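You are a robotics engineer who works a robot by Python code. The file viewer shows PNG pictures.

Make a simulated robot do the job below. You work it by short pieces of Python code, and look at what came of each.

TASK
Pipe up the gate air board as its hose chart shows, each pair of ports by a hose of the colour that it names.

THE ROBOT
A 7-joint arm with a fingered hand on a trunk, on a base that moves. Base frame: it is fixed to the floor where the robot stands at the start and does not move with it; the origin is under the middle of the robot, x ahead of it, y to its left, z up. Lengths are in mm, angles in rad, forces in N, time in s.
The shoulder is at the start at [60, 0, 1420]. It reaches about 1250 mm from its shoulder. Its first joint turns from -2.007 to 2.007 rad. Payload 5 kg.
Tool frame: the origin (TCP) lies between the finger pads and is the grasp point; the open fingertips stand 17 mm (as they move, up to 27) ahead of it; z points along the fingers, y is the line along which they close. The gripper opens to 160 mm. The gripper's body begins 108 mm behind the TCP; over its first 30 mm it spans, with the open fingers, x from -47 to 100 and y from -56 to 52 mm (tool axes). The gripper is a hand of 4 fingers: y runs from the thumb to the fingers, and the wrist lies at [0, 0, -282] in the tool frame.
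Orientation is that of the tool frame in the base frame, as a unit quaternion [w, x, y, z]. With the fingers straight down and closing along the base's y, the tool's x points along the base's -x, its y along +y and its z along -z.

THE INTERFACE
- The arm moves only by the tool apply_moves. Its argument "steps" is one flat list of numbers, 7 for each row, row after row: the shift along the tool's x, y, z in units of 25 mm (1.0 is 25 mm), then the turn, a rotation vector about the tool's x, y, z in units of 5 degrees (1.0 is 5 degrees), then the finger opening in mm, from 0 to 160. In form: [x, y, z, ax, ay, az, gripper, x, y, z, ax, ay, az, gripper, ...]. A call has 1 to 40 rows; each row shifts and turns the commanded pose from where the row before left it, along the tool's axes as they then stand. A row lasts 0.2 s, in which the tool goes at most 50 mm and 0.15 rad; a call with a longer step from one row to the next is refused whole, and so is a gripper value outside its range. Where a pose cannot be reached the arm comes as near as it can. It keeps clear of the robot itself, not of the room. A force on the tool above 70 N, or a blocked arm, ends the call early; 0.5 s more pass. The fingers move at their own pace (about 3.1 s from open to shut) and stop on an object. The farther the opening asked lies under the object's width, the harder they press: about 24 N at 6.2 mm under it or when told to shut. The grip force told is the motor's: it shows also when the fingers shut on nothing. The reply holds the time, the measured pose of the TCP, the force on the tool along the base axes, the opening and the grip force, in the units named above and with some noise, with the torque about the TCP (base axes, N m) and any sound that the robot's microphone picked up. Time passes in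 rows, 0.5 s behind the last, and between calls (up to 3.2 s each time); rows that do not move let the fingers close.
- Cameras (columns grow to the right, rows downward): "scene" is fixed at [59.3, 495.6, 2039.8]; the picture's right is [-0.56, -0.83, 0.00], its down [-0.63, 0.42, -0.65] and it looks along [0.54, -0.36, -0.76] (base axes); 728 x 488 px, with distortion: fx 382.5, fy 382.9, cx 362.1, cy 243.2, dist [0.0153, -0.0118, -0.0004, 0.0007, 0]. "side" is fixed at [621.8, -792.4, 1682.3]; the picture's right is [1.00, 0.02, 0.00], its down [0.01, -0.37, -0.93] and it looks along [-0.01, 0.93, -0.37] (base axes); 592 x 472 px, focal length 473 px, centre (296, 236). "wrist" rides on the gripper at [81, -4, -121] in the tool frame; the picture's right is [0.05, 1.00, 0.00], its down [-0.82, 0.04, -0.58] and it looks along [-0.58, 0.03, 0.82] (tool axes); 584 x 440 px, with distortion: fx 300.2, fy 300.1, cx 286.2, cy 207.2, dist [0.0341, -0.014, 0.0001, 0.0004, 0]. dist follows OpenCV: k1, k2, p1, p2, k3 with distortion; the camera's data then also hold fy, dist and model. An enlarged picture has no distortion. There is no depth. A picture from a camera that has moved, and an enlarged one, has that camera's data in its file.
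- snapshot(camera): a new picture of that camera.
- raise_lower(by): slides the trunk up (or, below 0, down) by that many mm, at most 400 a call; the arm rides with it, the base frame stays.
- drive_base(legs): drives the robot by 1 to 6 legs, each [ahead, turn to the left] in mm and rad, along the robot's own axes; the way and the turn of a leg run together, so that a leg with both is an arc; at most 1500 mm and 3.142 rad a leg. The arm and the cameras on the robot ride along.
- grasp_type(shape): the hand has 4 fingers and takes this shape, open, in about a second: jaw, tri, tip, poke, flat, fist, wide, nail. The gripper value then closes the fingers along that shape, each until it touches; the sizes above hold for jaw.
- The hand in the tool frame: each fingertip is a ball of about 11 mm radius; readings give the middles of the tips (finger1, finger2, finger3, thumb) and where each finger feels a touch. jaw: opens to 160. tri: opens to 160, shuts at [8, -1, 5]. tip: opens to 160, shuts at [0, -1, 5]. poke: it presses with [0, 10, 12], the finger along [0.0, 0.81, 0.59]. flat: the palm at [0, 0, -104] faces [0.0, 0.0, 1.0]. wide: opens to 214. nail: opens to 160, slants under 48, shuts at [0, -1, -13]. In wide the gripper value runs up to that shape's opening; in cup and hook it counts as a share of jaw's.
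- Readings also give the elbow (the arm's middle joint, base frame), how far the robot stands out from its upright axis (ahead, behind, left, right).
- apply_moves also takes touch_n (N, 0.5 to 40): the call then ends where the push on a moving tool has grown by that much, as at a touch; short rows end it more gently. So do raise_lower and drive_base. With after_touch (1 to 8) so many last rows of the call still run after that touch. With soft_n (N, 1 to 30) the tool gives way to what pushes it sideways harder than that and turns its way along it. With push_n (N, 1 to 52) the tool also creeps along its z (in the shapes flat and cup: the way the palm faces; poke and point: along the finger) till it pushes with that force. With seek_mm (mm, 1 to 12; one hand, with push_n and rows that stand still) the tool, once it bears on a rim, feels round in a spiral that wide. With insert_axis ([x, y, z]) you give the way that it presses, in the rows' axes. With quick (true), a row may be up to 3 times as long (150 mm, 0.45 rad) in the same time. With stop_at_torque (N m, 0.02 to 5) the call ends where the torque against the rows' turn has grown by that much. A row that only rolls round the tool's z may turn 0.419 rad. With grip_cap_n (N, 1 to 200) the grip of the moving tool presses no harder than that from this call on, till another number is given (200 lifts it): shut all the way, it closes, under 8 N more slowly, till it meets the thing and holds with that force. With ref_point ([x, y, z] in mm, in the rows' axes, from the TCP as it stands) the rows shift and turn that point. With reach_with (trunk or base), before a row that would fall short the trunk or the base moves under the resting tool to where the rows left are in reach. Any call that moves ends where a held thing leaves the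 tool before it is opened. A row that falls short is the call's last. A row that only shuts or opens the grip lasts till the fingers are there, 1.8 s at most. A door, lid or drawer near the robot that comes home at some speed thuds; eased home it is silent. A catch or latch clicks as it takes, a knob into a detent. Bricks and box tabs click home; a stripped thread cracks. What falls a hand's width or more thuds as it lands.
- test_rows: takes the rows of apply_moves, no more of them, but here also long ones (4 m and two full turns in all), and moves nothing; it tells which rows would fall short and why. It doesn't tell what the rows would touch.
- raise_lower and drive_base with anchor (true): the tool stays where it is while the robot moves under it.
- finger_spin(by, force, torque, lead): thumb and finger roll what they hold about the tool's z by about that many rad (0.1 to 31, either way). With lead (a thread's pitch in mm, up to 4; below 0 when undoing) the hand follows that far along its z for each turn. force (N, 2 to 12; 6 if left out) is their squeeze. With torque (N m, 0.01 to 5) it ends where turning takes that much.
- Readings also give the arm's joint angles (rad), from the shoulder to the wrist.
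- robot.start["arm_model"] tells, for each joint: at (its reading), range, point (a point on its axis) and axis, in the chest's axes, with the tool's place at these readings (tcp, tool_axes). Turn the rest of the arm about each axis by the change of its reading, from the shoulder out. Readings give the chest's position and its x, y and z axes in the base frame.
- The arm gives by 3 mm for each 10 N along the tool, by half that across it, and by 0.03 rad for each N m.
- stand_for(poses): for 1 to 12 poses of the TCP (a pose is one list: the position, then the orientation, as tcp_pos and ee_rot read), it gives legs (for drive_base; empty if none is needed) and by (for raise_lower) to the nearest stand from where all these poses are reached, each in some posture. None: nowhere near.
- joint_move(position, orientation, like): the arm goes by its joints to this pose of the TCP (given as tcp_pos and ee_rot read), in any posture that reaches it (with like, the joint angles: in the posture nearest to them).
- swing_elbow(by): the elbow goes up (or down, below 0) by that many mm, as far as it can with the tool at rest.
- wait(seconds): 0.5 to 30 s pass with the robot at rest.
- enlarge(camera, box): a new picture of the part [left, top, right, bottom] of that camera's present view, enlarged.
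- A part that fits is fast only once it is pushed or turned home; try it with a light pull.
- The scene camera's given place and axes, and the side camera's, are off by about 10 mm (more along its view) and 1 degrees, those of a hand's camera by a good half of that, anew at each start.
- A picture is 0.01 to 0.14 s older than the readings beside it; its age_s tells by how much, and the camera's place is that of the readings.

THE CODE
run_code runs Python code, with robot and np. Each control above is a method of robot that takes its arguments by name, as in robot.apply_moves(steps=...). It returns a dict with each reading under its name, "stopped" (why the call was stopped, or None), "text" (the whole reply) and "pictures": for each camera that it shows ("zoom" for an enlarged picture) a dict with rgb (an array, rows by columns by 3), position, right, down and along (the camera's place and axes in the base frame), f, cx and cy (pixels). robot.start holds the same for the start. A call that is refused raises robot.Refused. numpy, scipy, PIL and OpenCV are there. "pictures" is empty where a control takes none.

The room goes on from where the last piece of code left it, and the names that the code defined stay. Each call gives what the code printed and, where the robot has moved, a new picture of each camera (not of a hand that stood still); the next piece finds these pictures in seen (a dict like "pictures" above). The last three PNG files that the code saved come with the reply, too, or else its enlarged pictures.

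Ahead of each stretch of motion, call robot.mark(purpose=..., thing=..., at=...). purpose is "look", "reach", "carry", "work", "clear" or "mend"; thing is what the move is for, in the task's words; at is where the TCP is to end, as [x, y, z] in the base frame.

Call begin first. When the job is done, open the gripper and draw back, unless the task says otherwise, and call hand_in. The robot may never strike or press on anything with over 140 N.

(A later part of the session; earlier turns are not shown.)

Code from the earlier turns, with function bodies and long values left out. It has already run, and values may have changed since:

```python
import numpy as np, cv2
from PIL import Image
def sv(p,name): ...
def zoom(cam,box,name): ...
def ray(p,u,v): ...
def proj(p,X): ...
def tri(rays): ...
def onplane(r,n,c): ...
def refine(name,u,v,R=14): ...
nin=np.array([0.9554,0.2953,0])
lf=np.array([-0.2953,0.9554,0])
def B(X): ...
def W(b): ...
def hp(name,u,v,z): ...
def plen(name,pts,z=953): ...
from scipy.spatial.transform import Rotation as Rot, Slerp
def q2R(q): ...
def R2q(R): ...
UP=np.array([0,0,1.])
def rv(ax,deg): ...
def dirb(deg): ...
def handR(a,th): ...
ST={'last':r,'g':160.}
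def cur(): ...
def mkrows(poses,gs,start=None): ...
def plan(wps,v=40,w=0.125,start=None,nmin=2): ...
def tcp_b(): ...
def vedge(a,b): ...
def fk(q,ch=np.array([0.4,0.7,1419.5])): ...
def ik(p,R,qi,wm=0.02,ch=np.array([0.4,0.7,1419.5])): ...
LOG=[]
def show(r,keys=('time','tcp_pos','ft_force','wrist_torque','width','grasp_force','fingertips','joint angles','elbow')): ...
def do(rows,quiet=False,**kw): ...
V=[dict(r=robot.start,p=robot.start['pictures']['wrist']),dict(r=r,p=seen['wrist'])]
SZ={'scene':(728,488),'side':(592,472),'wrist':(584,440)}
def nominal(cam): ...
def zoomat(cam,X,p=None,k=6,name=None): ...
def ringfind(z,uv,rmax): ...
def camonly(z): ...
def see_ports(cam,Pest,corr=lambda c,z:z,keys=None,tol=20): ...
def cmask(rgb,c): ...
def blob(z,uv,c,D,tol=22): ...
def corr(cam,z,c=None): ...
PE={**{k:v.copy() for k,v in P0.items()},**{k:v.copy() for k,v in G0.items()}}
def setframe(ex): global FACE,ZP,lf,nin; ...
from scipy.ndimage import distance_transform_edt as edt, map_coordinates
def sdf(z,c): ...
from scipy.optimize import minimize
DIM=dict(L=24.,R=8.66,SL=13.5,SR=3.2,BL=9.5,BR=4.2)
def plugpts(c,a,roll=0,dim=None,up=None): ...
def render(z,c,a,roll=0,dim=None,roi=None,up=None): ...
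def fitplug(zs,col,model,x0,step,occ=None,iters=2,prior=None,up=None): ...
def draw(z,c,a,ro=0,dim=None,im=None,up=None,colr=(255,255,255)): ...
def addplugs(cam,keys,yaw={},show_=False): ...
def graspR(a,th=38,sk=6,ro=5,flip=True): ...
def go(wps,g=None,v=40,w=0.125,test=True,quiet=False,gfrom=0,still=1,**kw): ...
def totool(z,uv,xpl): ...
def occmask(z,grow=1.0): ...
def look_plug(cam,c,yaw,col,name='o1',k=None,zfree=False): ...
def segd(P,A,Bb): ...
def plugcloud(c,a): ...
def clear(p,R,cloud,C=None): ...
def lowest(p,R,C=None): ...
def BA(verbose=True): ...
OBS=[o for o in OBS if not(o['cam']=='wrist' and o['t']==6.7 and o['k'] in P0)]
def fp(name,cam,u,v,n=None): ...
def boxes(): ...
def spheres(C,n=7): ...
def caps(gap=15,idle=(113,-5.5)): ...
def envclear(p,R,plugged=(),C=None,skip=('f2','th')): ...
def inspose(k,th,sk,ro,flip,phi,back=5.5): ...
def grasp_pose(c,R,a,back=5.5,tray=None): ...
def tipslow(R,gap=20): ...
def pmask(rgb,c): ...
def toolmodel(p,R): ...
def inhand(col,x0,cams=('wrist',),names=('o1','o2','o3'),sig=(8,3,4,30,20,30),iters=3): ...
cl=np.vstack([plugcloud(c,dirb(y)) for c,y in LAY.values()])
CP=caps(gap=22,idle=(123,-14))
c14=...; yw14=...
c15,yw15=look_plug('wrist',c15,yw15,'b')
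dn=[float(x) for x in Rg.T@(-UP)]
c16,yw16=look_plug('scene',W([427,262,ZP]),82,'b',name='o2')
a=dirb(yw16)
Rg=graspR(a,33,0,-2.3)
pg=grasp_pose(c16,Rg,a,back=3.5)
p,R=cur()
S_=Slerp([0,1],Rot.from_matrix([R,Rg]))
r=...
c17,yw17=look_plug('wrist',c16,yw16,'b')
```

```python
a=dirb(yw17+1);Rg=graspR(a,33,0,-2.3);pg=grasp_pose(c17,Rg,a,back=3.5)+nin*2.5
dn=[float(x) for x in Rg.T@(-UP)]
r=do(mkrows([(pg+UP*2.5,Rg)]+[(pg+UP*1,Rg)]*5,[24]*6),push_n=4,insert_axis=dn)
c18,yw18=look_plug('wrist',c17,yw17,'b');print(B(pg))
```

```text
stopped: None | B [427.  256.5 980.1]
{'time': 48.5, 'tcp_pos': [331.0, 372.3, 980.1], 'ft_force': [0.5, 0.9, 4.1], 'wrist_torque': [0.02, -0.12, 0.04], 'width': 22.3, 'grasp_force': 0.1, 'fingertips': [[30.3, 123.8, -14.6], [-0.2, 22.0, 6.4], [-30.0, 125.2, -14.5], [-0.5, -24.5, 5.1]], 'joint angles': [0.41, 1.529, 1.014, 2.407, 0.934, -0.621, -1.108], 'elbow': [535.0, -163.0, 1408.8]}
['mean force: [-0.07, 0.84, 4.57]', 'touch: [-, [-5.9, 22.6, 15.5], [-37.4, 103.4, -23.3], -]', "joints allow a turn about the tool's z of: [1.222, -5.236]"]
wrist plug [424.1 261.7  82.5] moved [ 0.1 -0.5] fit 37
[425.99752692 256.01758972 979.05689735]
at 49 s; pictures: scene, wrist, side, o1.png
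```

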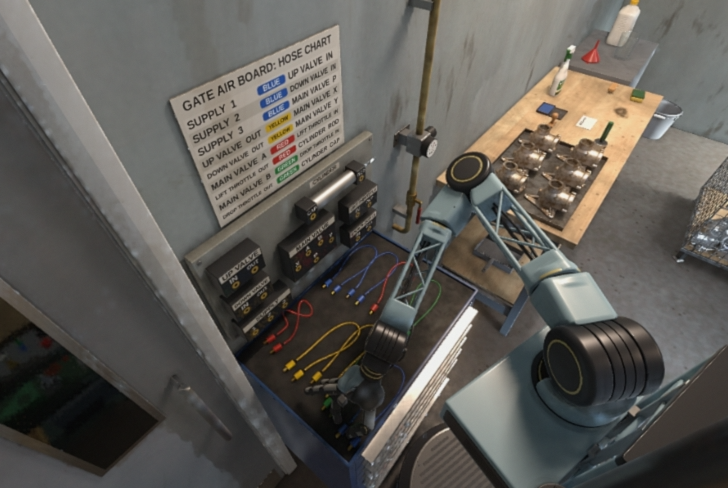

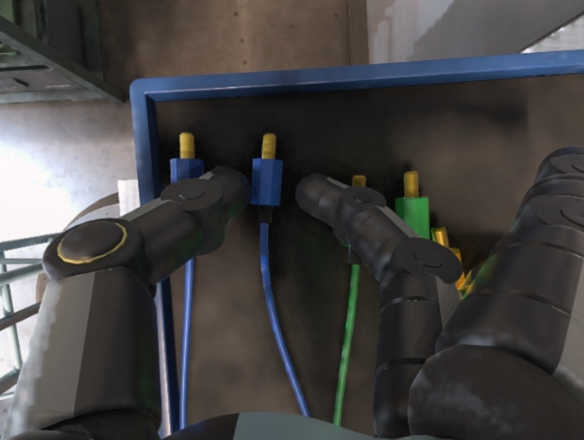

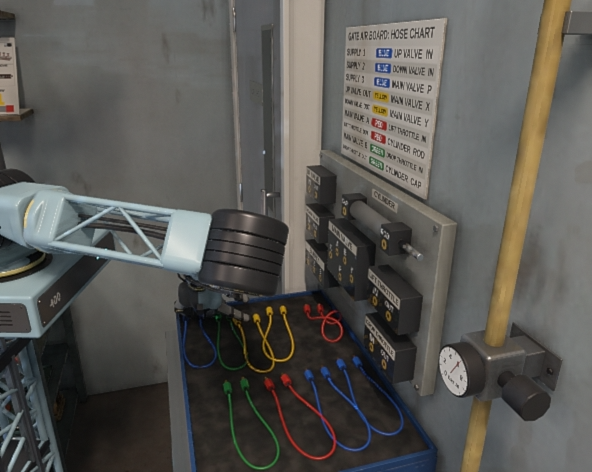

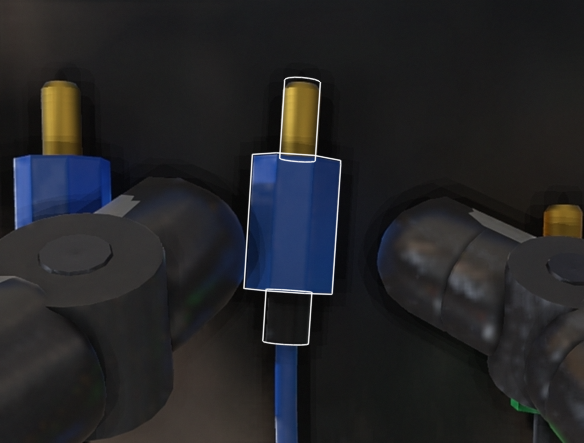

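```python
r=do([0,0,0,0,0,0,0]*2,push_n=4,insert_axis=dn,grip_cap_n=4)
if r['width']>5:
    robot.mark(purpose='carry',thing='blue hose plug to SUPPLY 1',at=[float(x) for x in PE['S1'].round()])
    p,R=cur()
    r=do(mkrows([(p+UP*h,R) for h in (3,9,17,27,37,45,45)],[0]*7))
    xh=inhand('b',[0,-1,13,33,0,0],cams=('wrist','scene'))
```

```text
stopped: None | B [426.3 256.3 978.9]
{'time': 50.4, 'tcp_pos': [330.4, 371.9, 978.9], 'ft_force': [0.8, -0.6, 4.5], 'wrist_torque': [0.02, -0.41, 0.02], 'width': 8.9, 'grasp_force': 3.7, 'fingertips': [[30.1, 115.9, -7.0], [0.1, 17.5, 5.8], [-29.8, 121.2, -11.0], [-0.8, -17.4, 4.5]], 'joint angles': [0.405, 1.522, 1.016, 2.405, 0.941, -0.623, -1.108], 'elbow': [532.7, -162.5, 1411.6]}
['mean force: [1.31, 0.05, 4.11]', 'touch: [-, [-1.8, 9.0, 8.8], [-35.0, 121.3, -4.0], [-3.8, -10.4, 12.2]]', "joints allow a turn about the tool's z of: [1.222, -5.236]"]
stopped: None | B [ 426.4  256.  1025.1]
{'time': 52.2, 'tcp_pos': [330.6, 371.6, 1025.1], 'ft_force': [-0.1, -0.4, -0.9], 'wrist_torque': [0.01, -0.02, -0.05], 'width': 8.6, 'grasp_force': 3.0, 'fingertips': [[29.8, 110.6, -3.1], [0.5, 17.1, 6.9], [-30.2, 109.3, -2.2], [-0.5, -18.0, 4.1]], 'joint angles': [0.408, 1.421, 1.086, 2.447, 1.058, -0.595, -1.11], 'elbow': [533.2, -160.1, 1462.5]}
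['touch: [-, [-1.5, 9.3, 9.1], -, [-2.2, -6.7, 9.3]]', "joints allow a turn about the tool's z of: [1.745, -5.236]"]
in hand [-0.9  0.7 15.6 24.7 -0.3  3.5] fit 173 tip [ 430.1  289.4 1015.3] pitch 8.2 yaw 84.0
at 52 s; pictures: scene, wrist, side, o1.png, o2.png
```

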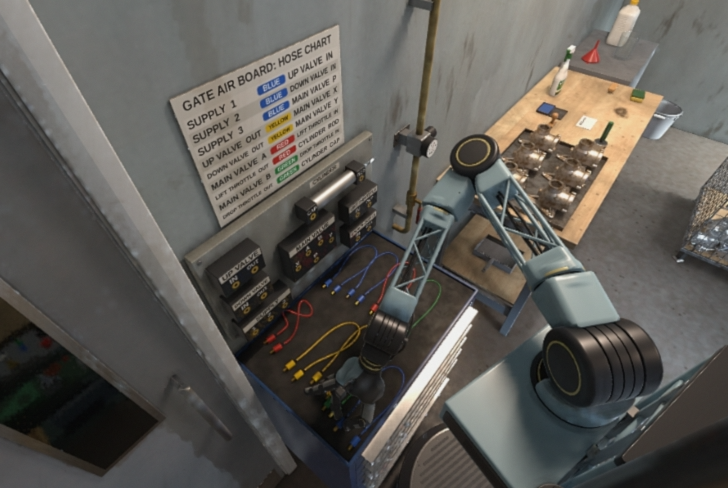

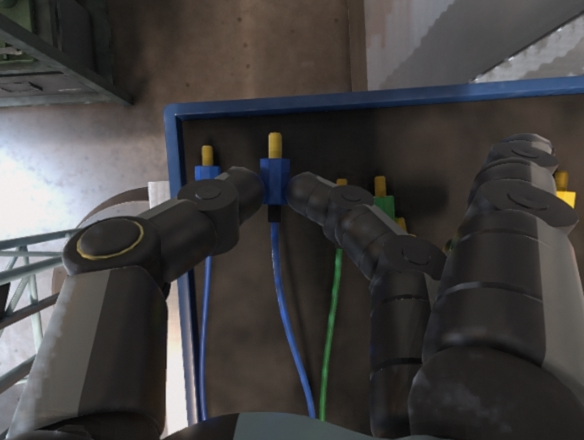

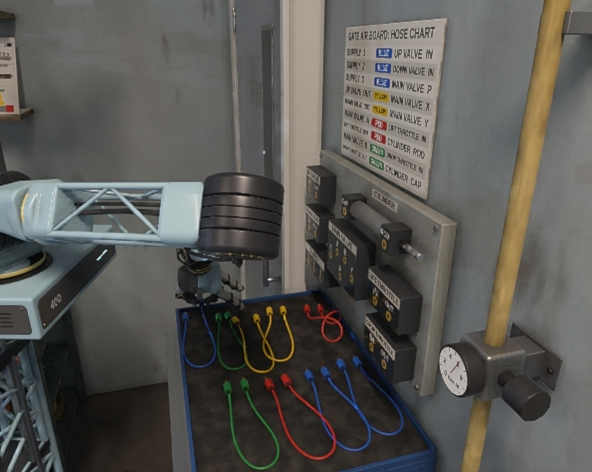

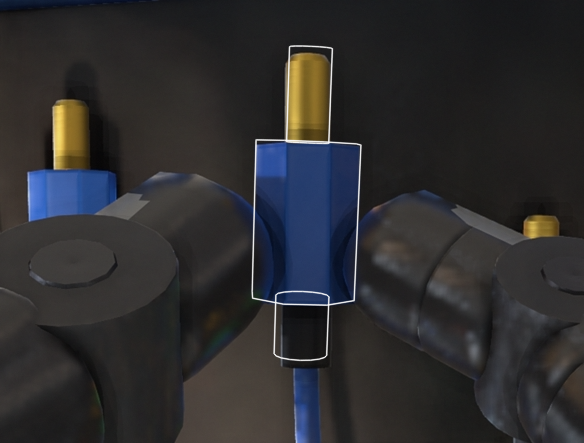

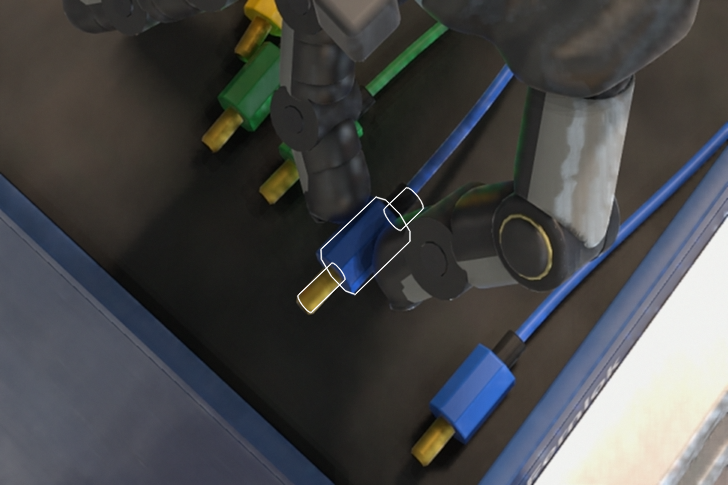

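```python
DIM.update(SL=13.7,BL=10.)
xh=inhand('b',[-0.5,0.3,13.5,31,0,0],cams=('wrist',),sig=(8,3,2,15,20,30))
def handfor(tip,xh,phi,axis=None):
    axis=nin if axis is None else axis
    t,s=np.radians(xh[3]),np.radians(xh[4]);at=np.array([np.cos(t)*np.cos(s),np.sin(s),np.sin(t)*np.cos(s)])
    zt=np.array([0,0,1.])-at[2]*at;zt/=np.linalg.norm(zt)
    dw=-UP+(UP@axis)*axis;dw=rv(axis,phi)@(dw/np.linalg.norm(dw))
    R=np.stack([axis,dw,np.cross(axis,dw)],1)@np.stack([at,zt,np.cross(at,zt)],0)
    return tip-R@(xh[:3]+at*(12+DIM['SL'])),R
def phisearch(k,xh,plugged,idle=(108,-2),rng=range(-70,81,5)):
    out=[]
    for phi in rng:
        p,R=handfor(PE[k]+nin*DIM['SL'],xh,phi);out.append((phi,)+envclear(p,R,plugged,caps(idle=idle)))
    print(' '.join('%d:%.0f(%s/%s)'%o for o in out if o[1]>-4))
phisearch('S1',xh,[])
for phi in (55,60):
    p1,R1=handfor(PE['S1']-nin*12,xh,phi)
    p,R=cur();pm=W([600,235,1125]);Rm=Slerp([0,1],Rot.from_matrix([R,R1]))(0.75).as_matrix()
    ps=plan([(pm,Rm),(p1-nin*35,R1),(p1,R1)],v=25,w=0.11)
    print(len(ps),robot.test_rows(steps=mkrows(ps,[0]*len(ps)))['text'],[envclear(a_,b_,[],caps(idle=(108,-2)))[0] for a_,b_ in ps])
    q,e=ik(p1,R1,np.array(ST['last']['joint angles']));print(q.round(2),e,[B(x).round() for x in fk(q)[2][3:6]])
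```

```text
in hand [-1.   0.9 14.3 32.5 -1.2  1.9] fit 60 tip [ 429.7  288.9 1012.7] pitch 0.4 yaw 85.2
-25:-3(f1/down) 40:2(f1/sup) 45:4(f1/sup) 50:7(f1/sup) 55:12(f1/sup) 60:9(cam/main) 65:4(cam/main) 70:0(cam/main) 75:0(cam/main) 80:9(cam/sup)
19 every row is in reach
fingertips at the last pose, as now bent (base frame): [[635.0, 373.0, 1031.0], [597.0, 437.0, 1095.0], [579.0, 384.0, 1015.0], [591.0, 453.0, 1124.0]] [np.float64(36.6), np.float64(44.0), np.float64(52.4), np.float64(59.2), np.float64(64.5), np.float64(68.5), np.float64(71.1), np.float64(72.5), np.float64(72.7), np.float64(70.7), np.float64(67.8), np.float64(64.0), np.float64(59.1), np.float64(51.9), np.float64(44.4), np.float64(38.9), np.float64(37.8), np.float64(37.4), np.float64(32.9)]
[ 0.52  1.51  1.14  2.18  0.16 -0.44  1.08] 4.5942382809258164e-05 [array([ 425., -358., 1431.]), array([ 492., -234., 1368.]), array([ 545.,   51., 1250.])]
19 every row is in reach
fingertips at the last pose, as now bent (base frame): [[633.0, 379.0, 1023.0], [597.0, 438.0, 1093.0], [576.0, 392.0, 1010.0], [592.0, 452.0, 1124.0]] [np.float64(36.5), np.float64(43.5), np.float64(51.4), np.float64(57.7), np.float64(62.5), np.float64(65.9), np.float64(68.0), np.float64(69.0), np.float64(67.9), np.float64(65.5), np.float64(62.3), np.float64(58.3), np.float64(53.4), np.float64(46.1), np.float64(38.3), np.float64(32.7), np.float64(31.7), np.float64(31.7), np.float64(28.6)]
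[ 0.57  1.6   1.16  2.17  0.1  -0.4   1.09] 4.3367726483706383e-05 [array([ 408., -374., 1388.]), array([ 479., -251., 1330.]), array([ 545.,   39., 1231.])]
at 52 s; pictures: scene, wrist, side, o1.png
```

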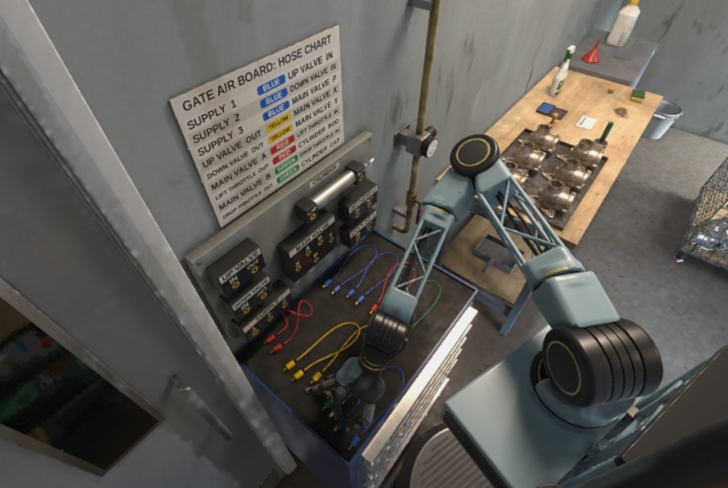

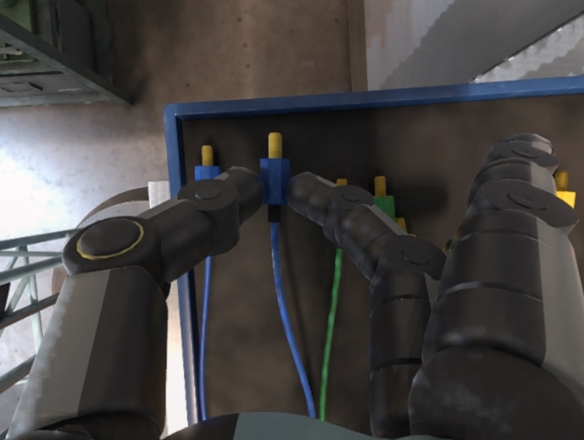

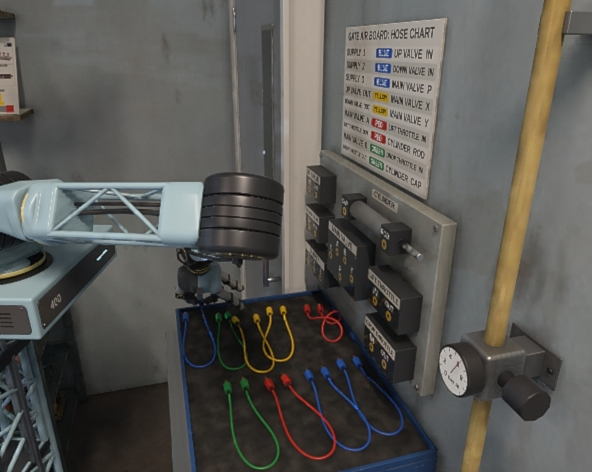

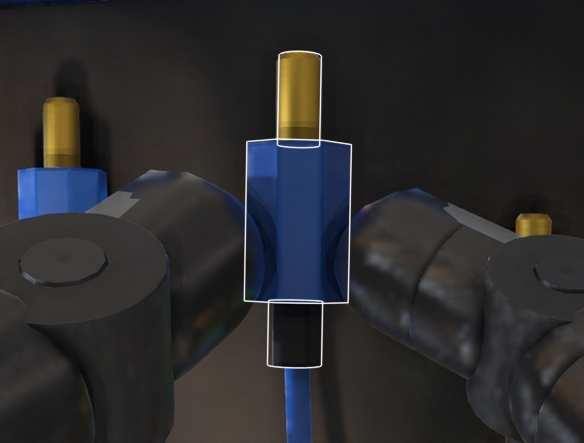

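```python
p1,R1=handfor(PE['S1']-nin*12,xh,55)
p,R=cur();pm=W([600,235,1125]);Rm=Slerp([0,1],Rot.from_matrix([R,R1]))(0.75).as_matrix()
r=go([(pm,Rm),(p1-nin*35,R1),(p1,R1)],v=25,w=0.11)
xh=inhand('b',xh,cams=('wrist',),sig=(8,3,2,15,20,30))
zs_=zoomat('scene',PE['S1']-nin*15,corr('scene',nominal('scene')),k=8,name='g2')
zd_=zoomat('side',PE['S1']-nin*15,corr('side',nominal('side')),k=8,name='g1')
```

```text
stopped: None | B [ 697.6  244.4 1110.8]
{'time': 58.4, 'tcp_pos': [592.9, 441.5, 1110.8], 'ft_force': [0.3, 0.9, 0.6], 'wrist_torque': [0.02, 0.0, 0.02], 'width': 8.5, 'grasp_force': 3.1, 'fingertips': [[29.8, 110.6, -3.1], [0.5, 17.1, 6.9], [-29.9, 110.1, -3.5], [-0.5, -18.0, 4.1]], 'joint angles': [0.625, 1.798, 1.325, 2.185, 0.588, -0.574, 0.435], 'elbow': [479.0, -250.6, 1289.8]}
['touch: [-, [-1.4, 8.6, 9.1], -, [-2.0, -7.0, 9.3]]', "joints allow a turn about the tool's z of: [0.175, -6.283]"]
err [ 0.9 -1.  -2.6] [ 0.07  0.2  -0.22]
in hand [-1.7  3.2 14.9 32.6 -4.6  2.3] fit 31 tip [ 730.3  254.5 1101.6] pitch 2.6 yaw 1.7
at 58 s; pictures: scene, wrist, side, o1.png, g2.png, g1.png
```

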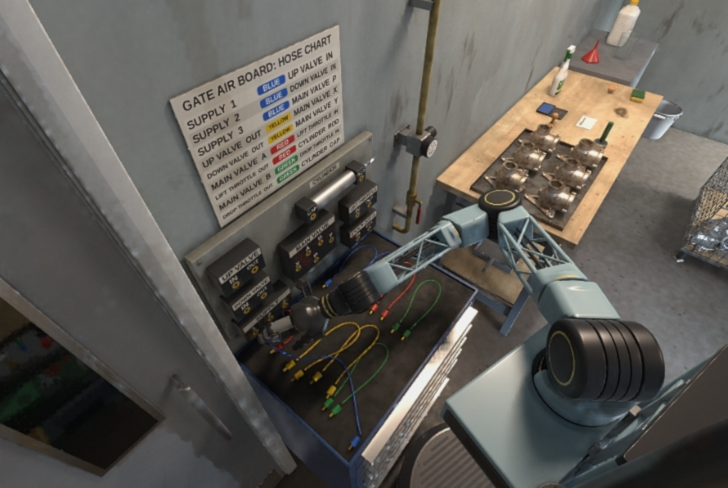

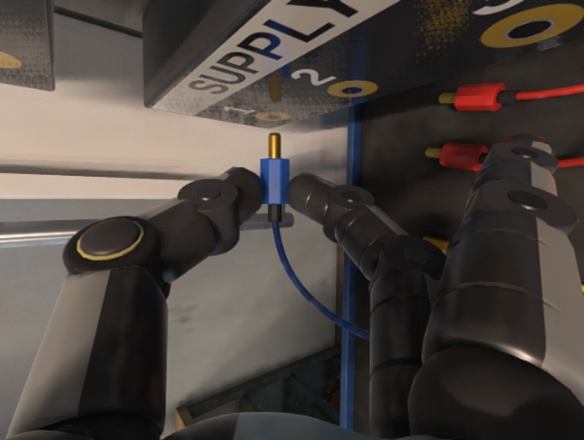

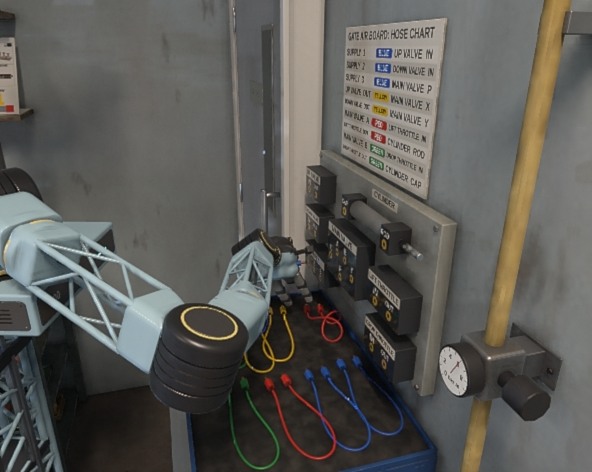

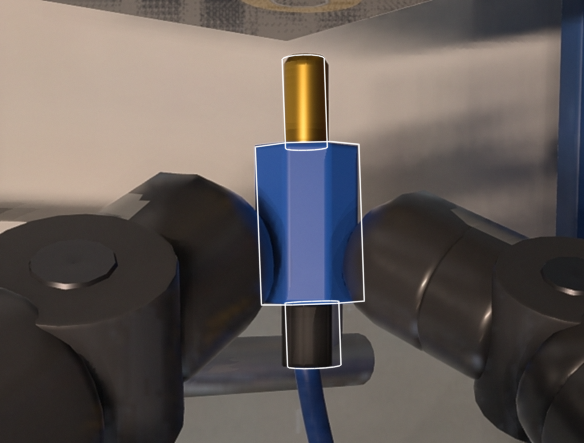

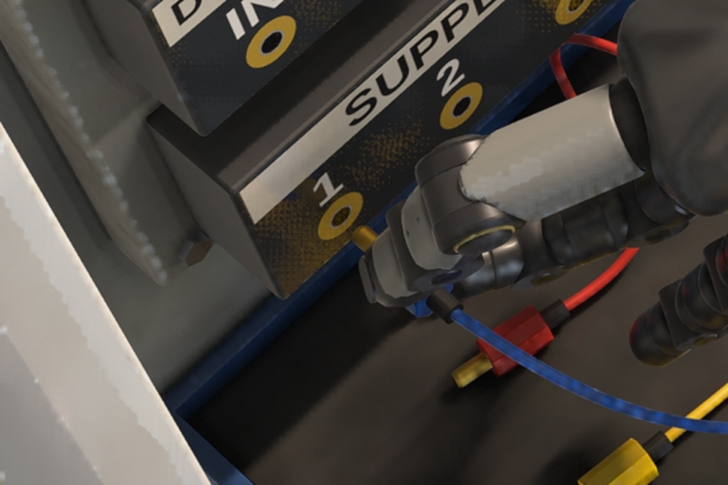

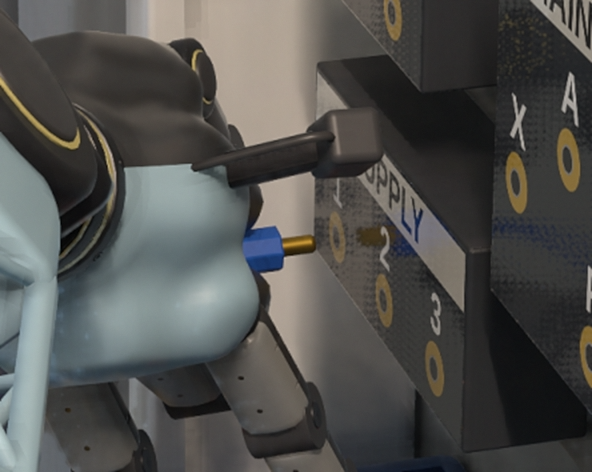

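```python
p,R=cur()
for i in range(4):
    rr=robot.snapshot(camera='wrist');z=rr['pictures']['wrist'];M=np.stack([z['right'],z['down'],z['along']],1)
    print(z['position'],(R.T@(z['position']-p)).round(2),(R.T@M).round(4).ravel(),rr.get('tcp_pos'),rr.get('time'))
for v in V:
    pp,RR=np.array(v['r']['tcp_pos']),q2R(v['r']['ee_rot']);z=v['p'];M=np.stack([z['right'],z['down'],z['along']],1);print((RR.T@(z['position']-pp)).round(2),(RR.T@M).round(4).ravel())
for o in OBS:
    if o['cam']=='wrist' and o['k'] in('b1a','X'):
        rr=[x for x in LOG if x['time']==o['t']]
        if rr: pp,RR=np.array(rr[0]['tcp_pos']),q2R(rr[0]['ee_rot']);z=o['z'];print(o['t'],(RR.T@(z['position']-pp)).round(2))
for rr in LOG[-6:]: print(rr['tcp_pos'],rr['ee_rot'],fk(np.array(rr['joint angles']),np.array(rr['chest position']))[0].round(1),rr['chest position'])
print(LOG[-1]['ee_rot'])
```

```text
[ 630.4  329.  1194.4] [  80.03   -2.86 -120.99] [ 5.210e-02 -8.158e-01 -5.759e-01  9.987e-01  4.310e-02  2.940e-02
  9.000e-04 -5.767e-01  8.170e-01] None None
[ 630.4  329.  1194.4] [  80.03   -2.86 -120.99] [ 5.210e-02 -8.158e-01 -5.759e-01  9.987e-01  4.310e-02  2.940e-02
  9.000e-04 -5.767e-01  8.170e-01] None None
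[ 630.4  329.  1194.4] [  80.03   -2.86 -120.99] [ 5.210e-02 -8.158e-01 -5.759e-01  9.987e-01  4.310e-02  2.940e-02
  9.000e-04 -5.767e-01  8.170e-01] None None
[ 630.4  329.  1194.4] [  80.03   -2.86 -120.99] [ 5.210e-02 -8.158e-01 -5.759e-01  9.987e-01  4.310e-02  2.940e-02
  9.000e-04 -5.767e-01  8.170e-01] None None
[  82.3   -6.1 -120.3] [ 0.0522 -0.8156 -0.5762  0.9987  0.0432  0.0293  0.001  -0.577   0.8167]
[  82.15   -5.09 -119.45] [ 0.0488 -0.8158 -0.5764  0.9987  0.0405  0.0272  0.0011 -0.5771  0.8167]
12.3 [  80.41   -4.89 -118.33]
[332.4, 372.5, 997.4] [-0.278, 0.568, 0.743, 0.216] [331.9 373.1 997.7] [-0.0, 0.4, 1418.0]
[325.8, 372.3, 981.9] [-0.228, 0.622, 0.73, 0.169] [326.8 372.3 982.6] [1.4, 0.1, 1410.2]
[331.0, 372.3, 980.1] [-0.232, 0.611, 0.737, 0.168] [331.2 371.3 979.8] [1.3, -0.1, 1410.2]
[330.4, 371.9, 978.9] [-0.23, 0.612, 0.739, 0.166] [333.1 371.4 980.5] [1.3, -0.2, 1410.2]
[330.6, 371.6, 1025.1] [-0.232, 0.612, 0.738, 0.164] [ 331.7  373.1 1025.3] [0.7, 0.9, 1406.5]
[592.9, 441.5, 1110.8] [-0.478, 0.861, -0.013, 0.172] [ 592.4  441.7 1112. ] [0.6, 0.1, 1414.0]
[-0.478, 0.861, -0.013, 0.172]
at 58 s; pictures: none, as the robot has not moved
```

```python
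MT=np.array([[0.0521,-0.8157,-0.5761],[0.9987,0.0431,0.0294],[0.001,-0.5769,0.8169]]);u_,_,v_=np.linalg.svd(MT);MT=u_@v_
M0=np.array([81.2,-4.6,-120.2])
def campose():
    z=nominal('wrist');R=np.stack([z['right'],z['down'],z['along']],1)@MT.T;u_,_,v_=np.linalg.svd(R);R=u_@v_
    return z['position']-R@M0,R
def occmask(z,grow=1.0,pose=None):
    p,R=pose or campose();t=np.array(ST['last']['fingertips']);m=np.zeros(z['rgb'].shape[:2],np.uint8)
    for c,d,rr in [(t[1],np.array([0,18,-18.5]),11),(t[3],np.array([0,-10.5,-23]),13)]:
        for s in np.linspace(0,1.6,9):
            X=p+R@(c+s*d);D=np.linalg.norm(X-z['position'])
            if (X-z['position'])@z['along']<10: continue
            uv=proj(z,X);cv2.circle(m,(int(uv[0]),int(uv[1])),int(z['f']*(rr+grow)/D),1,-1)
    hsv=cv2.cvtColor(z['rgb'],cv2.COLOR_RGB2HSV)
    return (m*(hsv[...,1]<110)*(hsv[...,2]<130)).astype(np.float32)
def inhand(col,x0,name='o1',sig=(8,3,2,15,20,30),iters=3):
    p,R=campose();md=toolmodel(p,R);x0=np.array(x0,float);c=md(x0)[0]
    z=corr('wrist',zoomat('wrist',c+md(x0)[1]*3,corr('wrist',nominal('wrist')),k=3.5));up=-R[:,1]
    x,fv=fitplug([z],col,md,x0,[2,1.5,2,6,4,12],occ=[occmask(z,pose=(p,R))],iters=iters,prior=lambda y:(((y-x0)/sig)**2).sum()*3,up=up)
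    if name: Image.fromarray(draw(z,*md(x),up=up)).save(name+'.png')
    c,a,_,_=md(x);print('in hand',x.round(1),'fit',round(fv),'tip',B(c+a*(12+DIM['SL'])).round(1),'pitch',np.degrees(np.arcsin(a[2])).round(1),'yaw',np.degrees(np.arctan2(a@lf,a@nin)).round(1))
    return x
def circ(c,r,n=48): t=np.arange(n)*2*np.pi/n;return c+r*(np.outer(np.cos(t),lf)+np.outer(np.sin(t),UP))
def yel(rgb):
    im=cv2.GaussianBlur(rgb.astype(np.float32),(0,0),1.0);return (np.minimum(im[...,0],im[...,1]*1.25)-im[...,2])/(im.sum(2)/3+25)
def ringfit(z,k,tol=6):
    Y=yel(z['rgb']);s=z['f']/((PE[k]-z['position'])@z['along'])
    a=np.vstack([proj(z,circ(PE[k],r)) for r in (5.2,6.5,8,8.9)]);b=np.vstack([proj(z,circ(PE[k],r)) for r in (2.9,10.2,10.2,11)])
    sm=lambda P,d:np.clip(map_coordinates(Y,(P+d-.5).T[::-1],order=1,mode='nearest'),0,0.9).mean()
    f=lambda d:sm(b,d)-sm(a,d)
    g=np.arange(-tol,tol+.01,.5)*s;d=min(((x,y) for x in g for y in g),key=lambda d:f(np.array(d)))
    o=minimize(f,np.array(d),method='Nelder-Mead',options=dict(initial_simplex=np.array(d)+np.array([[0,0],[.4,0],[0,.4]])*s,xatol=.1,fatol=1e-4))
    return o.x,-o.fun,s
def montage(ims,name,h=400):
    ims=[cv2.resize(i,(int(i.shape[1]*h/i.shape[0]),h),interpolation=cv2.INTER_CUBIC) for i in ims];Image.fromarray(np.hstack(ims)).save(name+'.png')
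def align(k,xh,col,cams=('side','scene'),record=True):
    p,R=campose();c,a,ro,_=toolmodel(p,R)(xh);up=-R[:,1];tip=c+a*(12+DIM['SL']);zs={}
    for cam in ('wrist',)+tuple(cams):
        z0=zoomat(cam,(tip+PE[k])/2-nin*4,corr(cam,nominal(cam)),k=4 if cam=='wrist' else 14);z=corr(cam,z0)
        d,q,s=ringfit(z,k);print(cam,'ring off',(d/s).round(1),'q',round(q,2),end='; ')
        if cam=='wrist':
            dw=-(d[0]*z['right']+d[1]*z['down'])/s if q>0.08 else np.zeros(3);z['position']=z['position']+dw;c=c+dw
        elif q>0.15: z['cx']+=d[0];z['cy']+=d[1]
        zs[cam]=z
    vd=c+a*20-zs['wrist']['position'];vd/=np.linalg.norm(vd);ts=np.arange(-5,5.01,.2);cur_={}
    for cam in cams:
        z=zs[cam];Y=yel(z['rgb']);sc_=[]
        w=np.cross(a,c-z['position']);w/=np.linalg.norm(w)
        inn=np.array([c+a*u+w*v for u in np.arange(15,25,1.) for v in(-2.5,-1.5,0,1.5,2.5)]);out=np.array([c+a*u+w*v for u in np.arange(15,25,1.) for v in(-4,4)]+[c+a*u+w*v for u in(28.5,) for v in np.arange(-2,2.1,.5)])
        sm=lambda P:np.clip(map_coordinates(Y,(proj(z,P)-.5).T[::-1],order=1,mode='nearest'),0,1.0).mean()
        sc_=np.array([sm(inn+t*vd)-sm(out+t*vd) for t in ts]);cur_[cam]=sc_
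        print(cam,'depth',ts[sc_.argmax()].round(1),'score',sc_.max().round(2),'lever',abs(w@vd).round(2),end='; ')
    tot=sum(cur_.values())-0.004*ts**2 if cams else -ts**2
    t=ts[np.argmax(tot)];c=c+t*vd;tip=c+a*(12+DIM['SL']);ims=[]
    for cam,z in zs.items():
        im=draw(z,c,a,ro,up=up)
        for r_ in (3.8,9.5): cv2.polylines(im,[np.round((proj(z,circ(PE[k],r_))-.5)*16).astype(np.int32)],True,(0,255,255),1,cv2.LINE_AA,4)
        uv=proj(z,(tip+PE[k])/2-nin*5);s=z['f']/((PE[k]-z['position'])@z['along']);h=int(min(26*s,im.shape[0]/2));x0=int(np.clip(uv[0]-h,0,im.shape[1]-2*h));y0=int(np.clip(uv[1]-h,0,im.shape[0]-2*h))
        ims.append(im[y0:y0+2*h,x0:x0+2*h])
    montage(ims,'o2');e=B(PE[k]-tip);print('\nport - tip',e.round(1),'depth shift',t.round(1))
    return e,a,t*(R.T@vd)
xh=inhand('b',xh)
e,a,dx=align('S1',xh,'b')
```

```text
in hand [-0.9  0.8 15.7 34.1 -2.1  8.4] fit 31 tip [ 729.6  255.  1100.8] pitch -0.3 yaw 1.5
wrist ring off [2.9 2.8] q 0.17; side ring off [0.4 0.9] q 0.18; scene ring off [ 1.6 -1.1] q 0.33; side depth -3.0 score 0.6 lever 0.14; scene depth -1.8 score 0.34 lever 0.92; 
port - tip [ 9.2 -0.1  1.4] depth shift -1.8
at 58 s; pictures: o1.png, o2.png
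```

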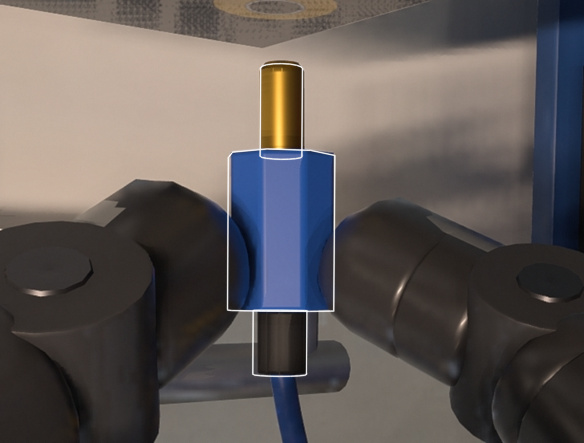

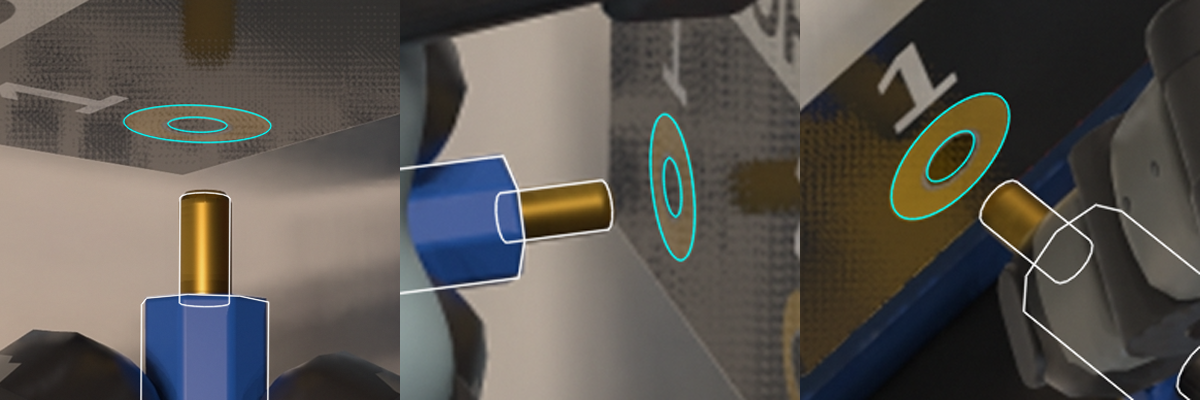

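```python
def rel(dws,g,R=None):
    R=cur()[1] if R is None else R;rows=[]
    gs=g if hasattr(g,'__len__') else [g]*len(dws)
    for d,gg in zip(dws,gs): rows+=[float(x) for x in R.T@W(d)/25]+[0.,0.,0.,float(gg)]
    return rows
robot.mark(purpose='work',thing='blue hose plug into SUPPLY 1',at=[float(x) for x in (PE['S1']-18*nin).round()])
xh[:3]+=dx
r=do(rel([[3,e[1],e[2]],[e[0]-6,0,0],[0,0,0]],0))
e,a,dx=align('S1',xh,'b')
```

```text
stopped: None | B [ 703.7  244.  1112.7]
{'time': 59.1, 'tcp_pos': [598.8, 442.9, 1112.7], 'ft_force': [0.4, -0.5, 0.2], 'wrist_torque': [0.0, 0.0, -0.03], 'width': 8.5, 'grasp_force': 3.0, 'fingertips': [[29.8, 110.6, -3.1], [0.5, 17.1, 6.9], [-29.9, 110.1, -3.5], [-0.5, -18.0, 4.1]], 'joint angles': [0.618, 1.789, 1.328, 2.171, 0.599, -0.565, 0.435], 'elbow': [477.8, -245.8, 1298.4]}
['touch: [-, [-2.1, 9.3, 8.7], -, [-2.7, -7.2, 9.3]]', "joints allow a turn about the tool's z of: [0.175, -6.283]"]
wrist ring off [2.3 3.2] q 0.16; side ring off [0.5 0.8] q 0.16; scene ring off [ 1.6 -1.3] q 0.33; side depth -0.8 score 0.59 lever 0.14; scene depth -0.4 score 0.2 lever 0.92; 
port - tip [ 2.6  0.2 -0.6] depth shift -0.4
at 59 s; pictures: scene, wrist, side, o2.png
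```

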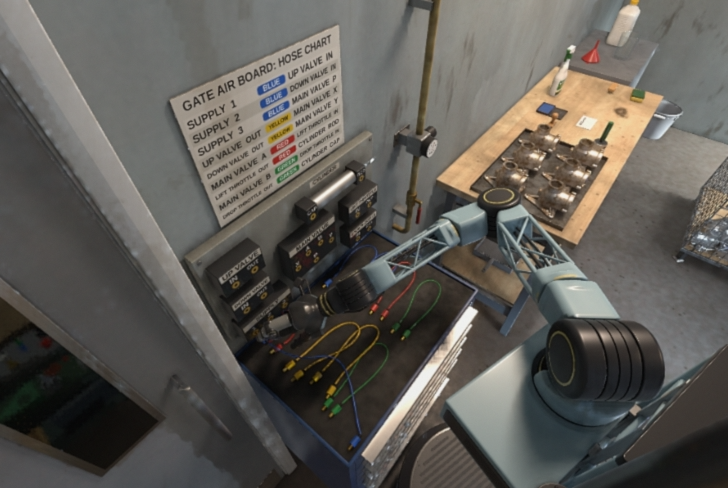

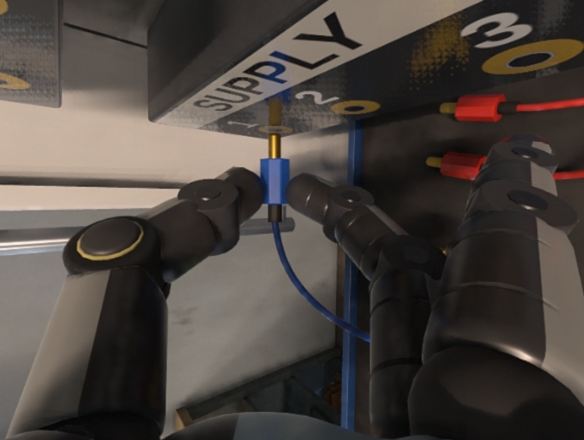

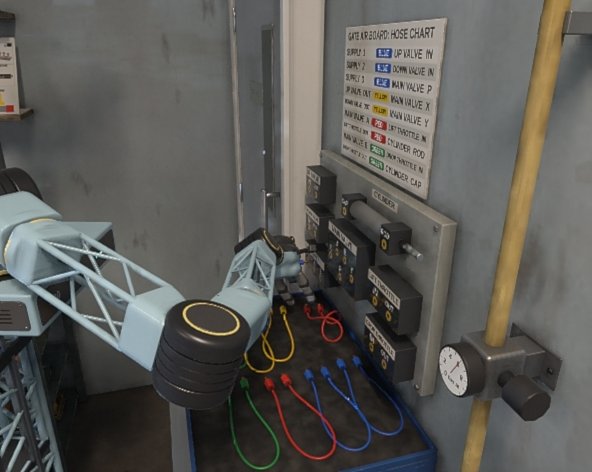

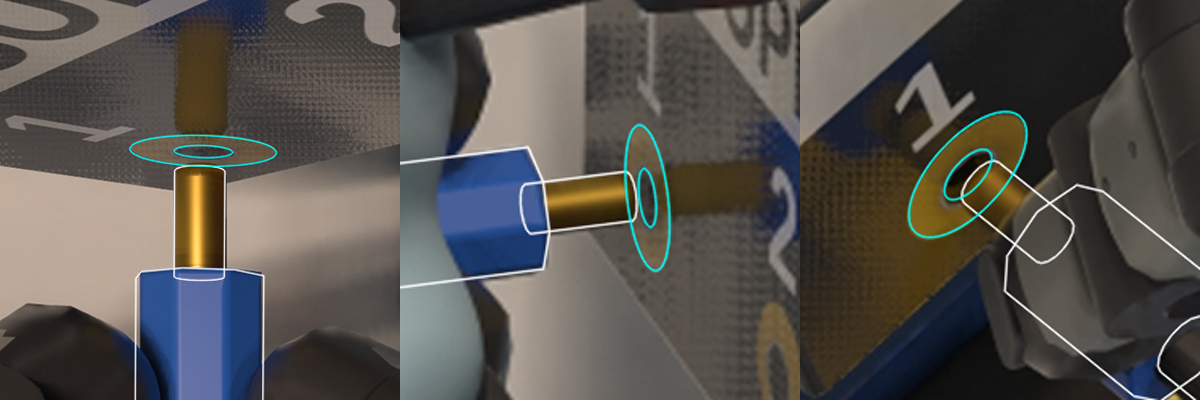

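```python
r=do(rel([[1,0.2,-0.5]]+[[2,0,0]]*8,0),touch_n=3)
xh2=inhand('b',xh,sig=(8,3,1,15,20,30))
e,a,dx=align('S1',xh2,'b',cams=('side',))
```

```text
stopped: stopped in row 6: the held thing left the tool; the commanded pose is now the measured one | B [ 710.3  244.2 1112.8]
{'time': 60.7, 'tcp_pos': [605.0, 445.1, 1112.8], 'ft_force': [-0.5, 0.6, 0.2], 'wrist_torque': [0.0, -0.05, 0.01], 'width': 5.6, 'grasp_force': 3.1, 'fingertips': [[29.8, 110.6, -3.1], [0.0, 10.5, 4.5], [-29.9, 110.1, -3.5], [0.9, -12.8, 3.9]], 'joint angles': [0.609, 1.782, 1.33, 2.155, 0.607, -0.553, 0.433], 'elbow': [482.5, -245.7, 1300.8]}
["joints allow a turn about the tool's z of: [0.175, -6.283]", 'stopped in row 6: the held thing left the tool; the commanded pose is now the measured one']
in hand [-17.8   4.3  14.1  60.1 -33.5  10.3] fit 48 tip [ 722.4  274.9 1101.9] pitch 13.0 yaw 39.3
wrist ring off [2.9 1.8] q 0.17; side ring off [0.4 0.9] q 0.18; side depth -3.2 score 0.0 lever 0.05; 
port - tip [ 17.1 -21.4   1.3] depth shift 0.0
at 61 s; pictures: scene, wrist, side, o1.png, o2.png
```

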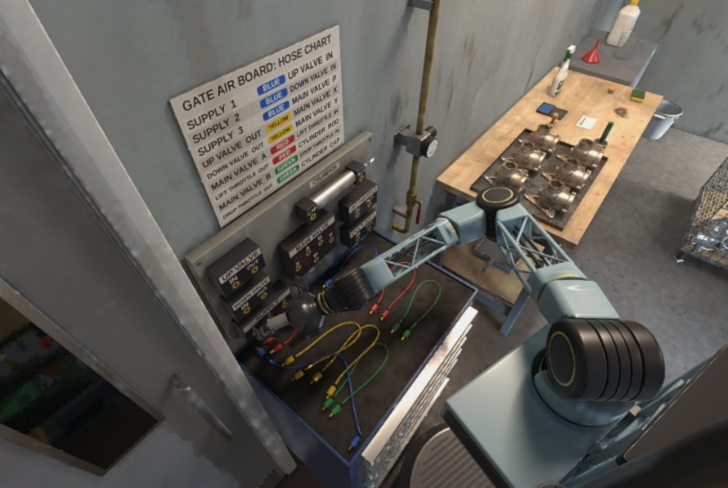

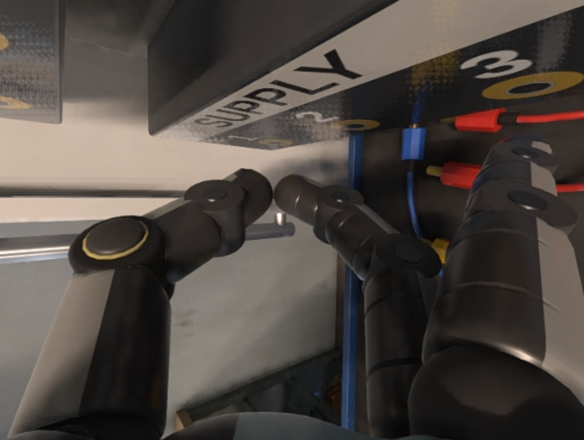

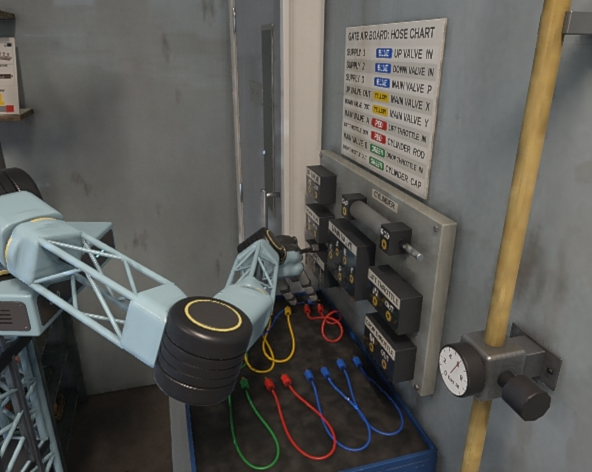

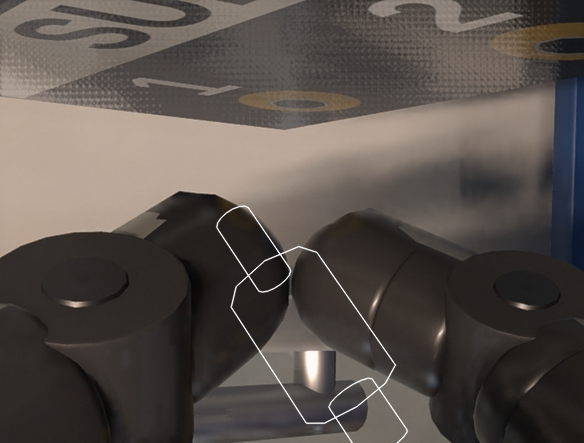

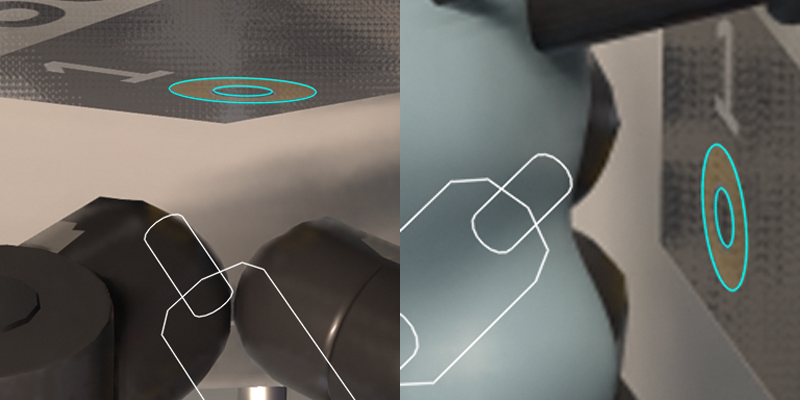

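```python
def topview(cam,n0,n1,l0,l1,z=None,s=3,name=None,k=None):
    z=ZP if z is None else z
    pc=corr(cam,nominal(cam));cs=np.array([W([a,b,z]) for a in(n0,n1) for b in(l0,l1)]);uv=proj(pc,cs);w,h=SZ[cam]
    box=[int(max(0,uv[:,0].min()-4)),int(max(0,uv[:,1].min()-4)),int(min(w,uv[:,0].max()+4)),int(min(h,uv[:,1].max()+4))]
    zz=corr(cam,robot.enlarge(camera=cam,box=box)['pictures']['zoom'])
    N,L=np.meshgrid(np.arange(n1,n0,-1/s),np.arange(l1,l0,-1/s),indexing='ij');X=N.reshape(-1,1)*nin+L.reshape(-1,1)*lf+z*UP
    uv=(proj(zz,X)-.5).astype(np.float32);im=cv2.remap(zz['rgb'],uv[:,0].reshape(N.shape),uv[:,1].reshape(N.shape),cv2.INTER_CUBIC)
    im=(255*(im/255.)**0.8).astype(np.uint8)
    for a in range(int(np.ceil(n0/50)*50),int(n1),50): y=int((n1-a)*s);cv2.line(im,(0,y),(10,y),(255,255,255),1);cv2.putText(im,str(a),(12,y+4),0,.4,(255,255,255),1,cv2.LINE_AA)
    for b in range(int(np.ceil(l0/50)*50),int(l1),50):
        x=int((l1-b)*s);cv2.putText(im,str(b),(x-12,im.shape[0]-6),0,.4,(255,255,255),1,cv2.LINE_AA)
        for a in range(int(np.ceil(n0/50)*50),int(n1),50): cv2.drawMarker(im,(x,int((n1-a)*s)),(200,200,200),cv2.MARKER_CROSS,5,1)
    if name: Image.fromarray(im).save(name+'.png')
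    return im
topview('scene',340,810,60,330,s=2,name='o1')
zoom('wrist',[330,80,530,280],'o2')
zoom('scene',[235,325,315,385],'o3')
```

```text
at 61 s; pictures: o1.png, o2.png, o3.png
```

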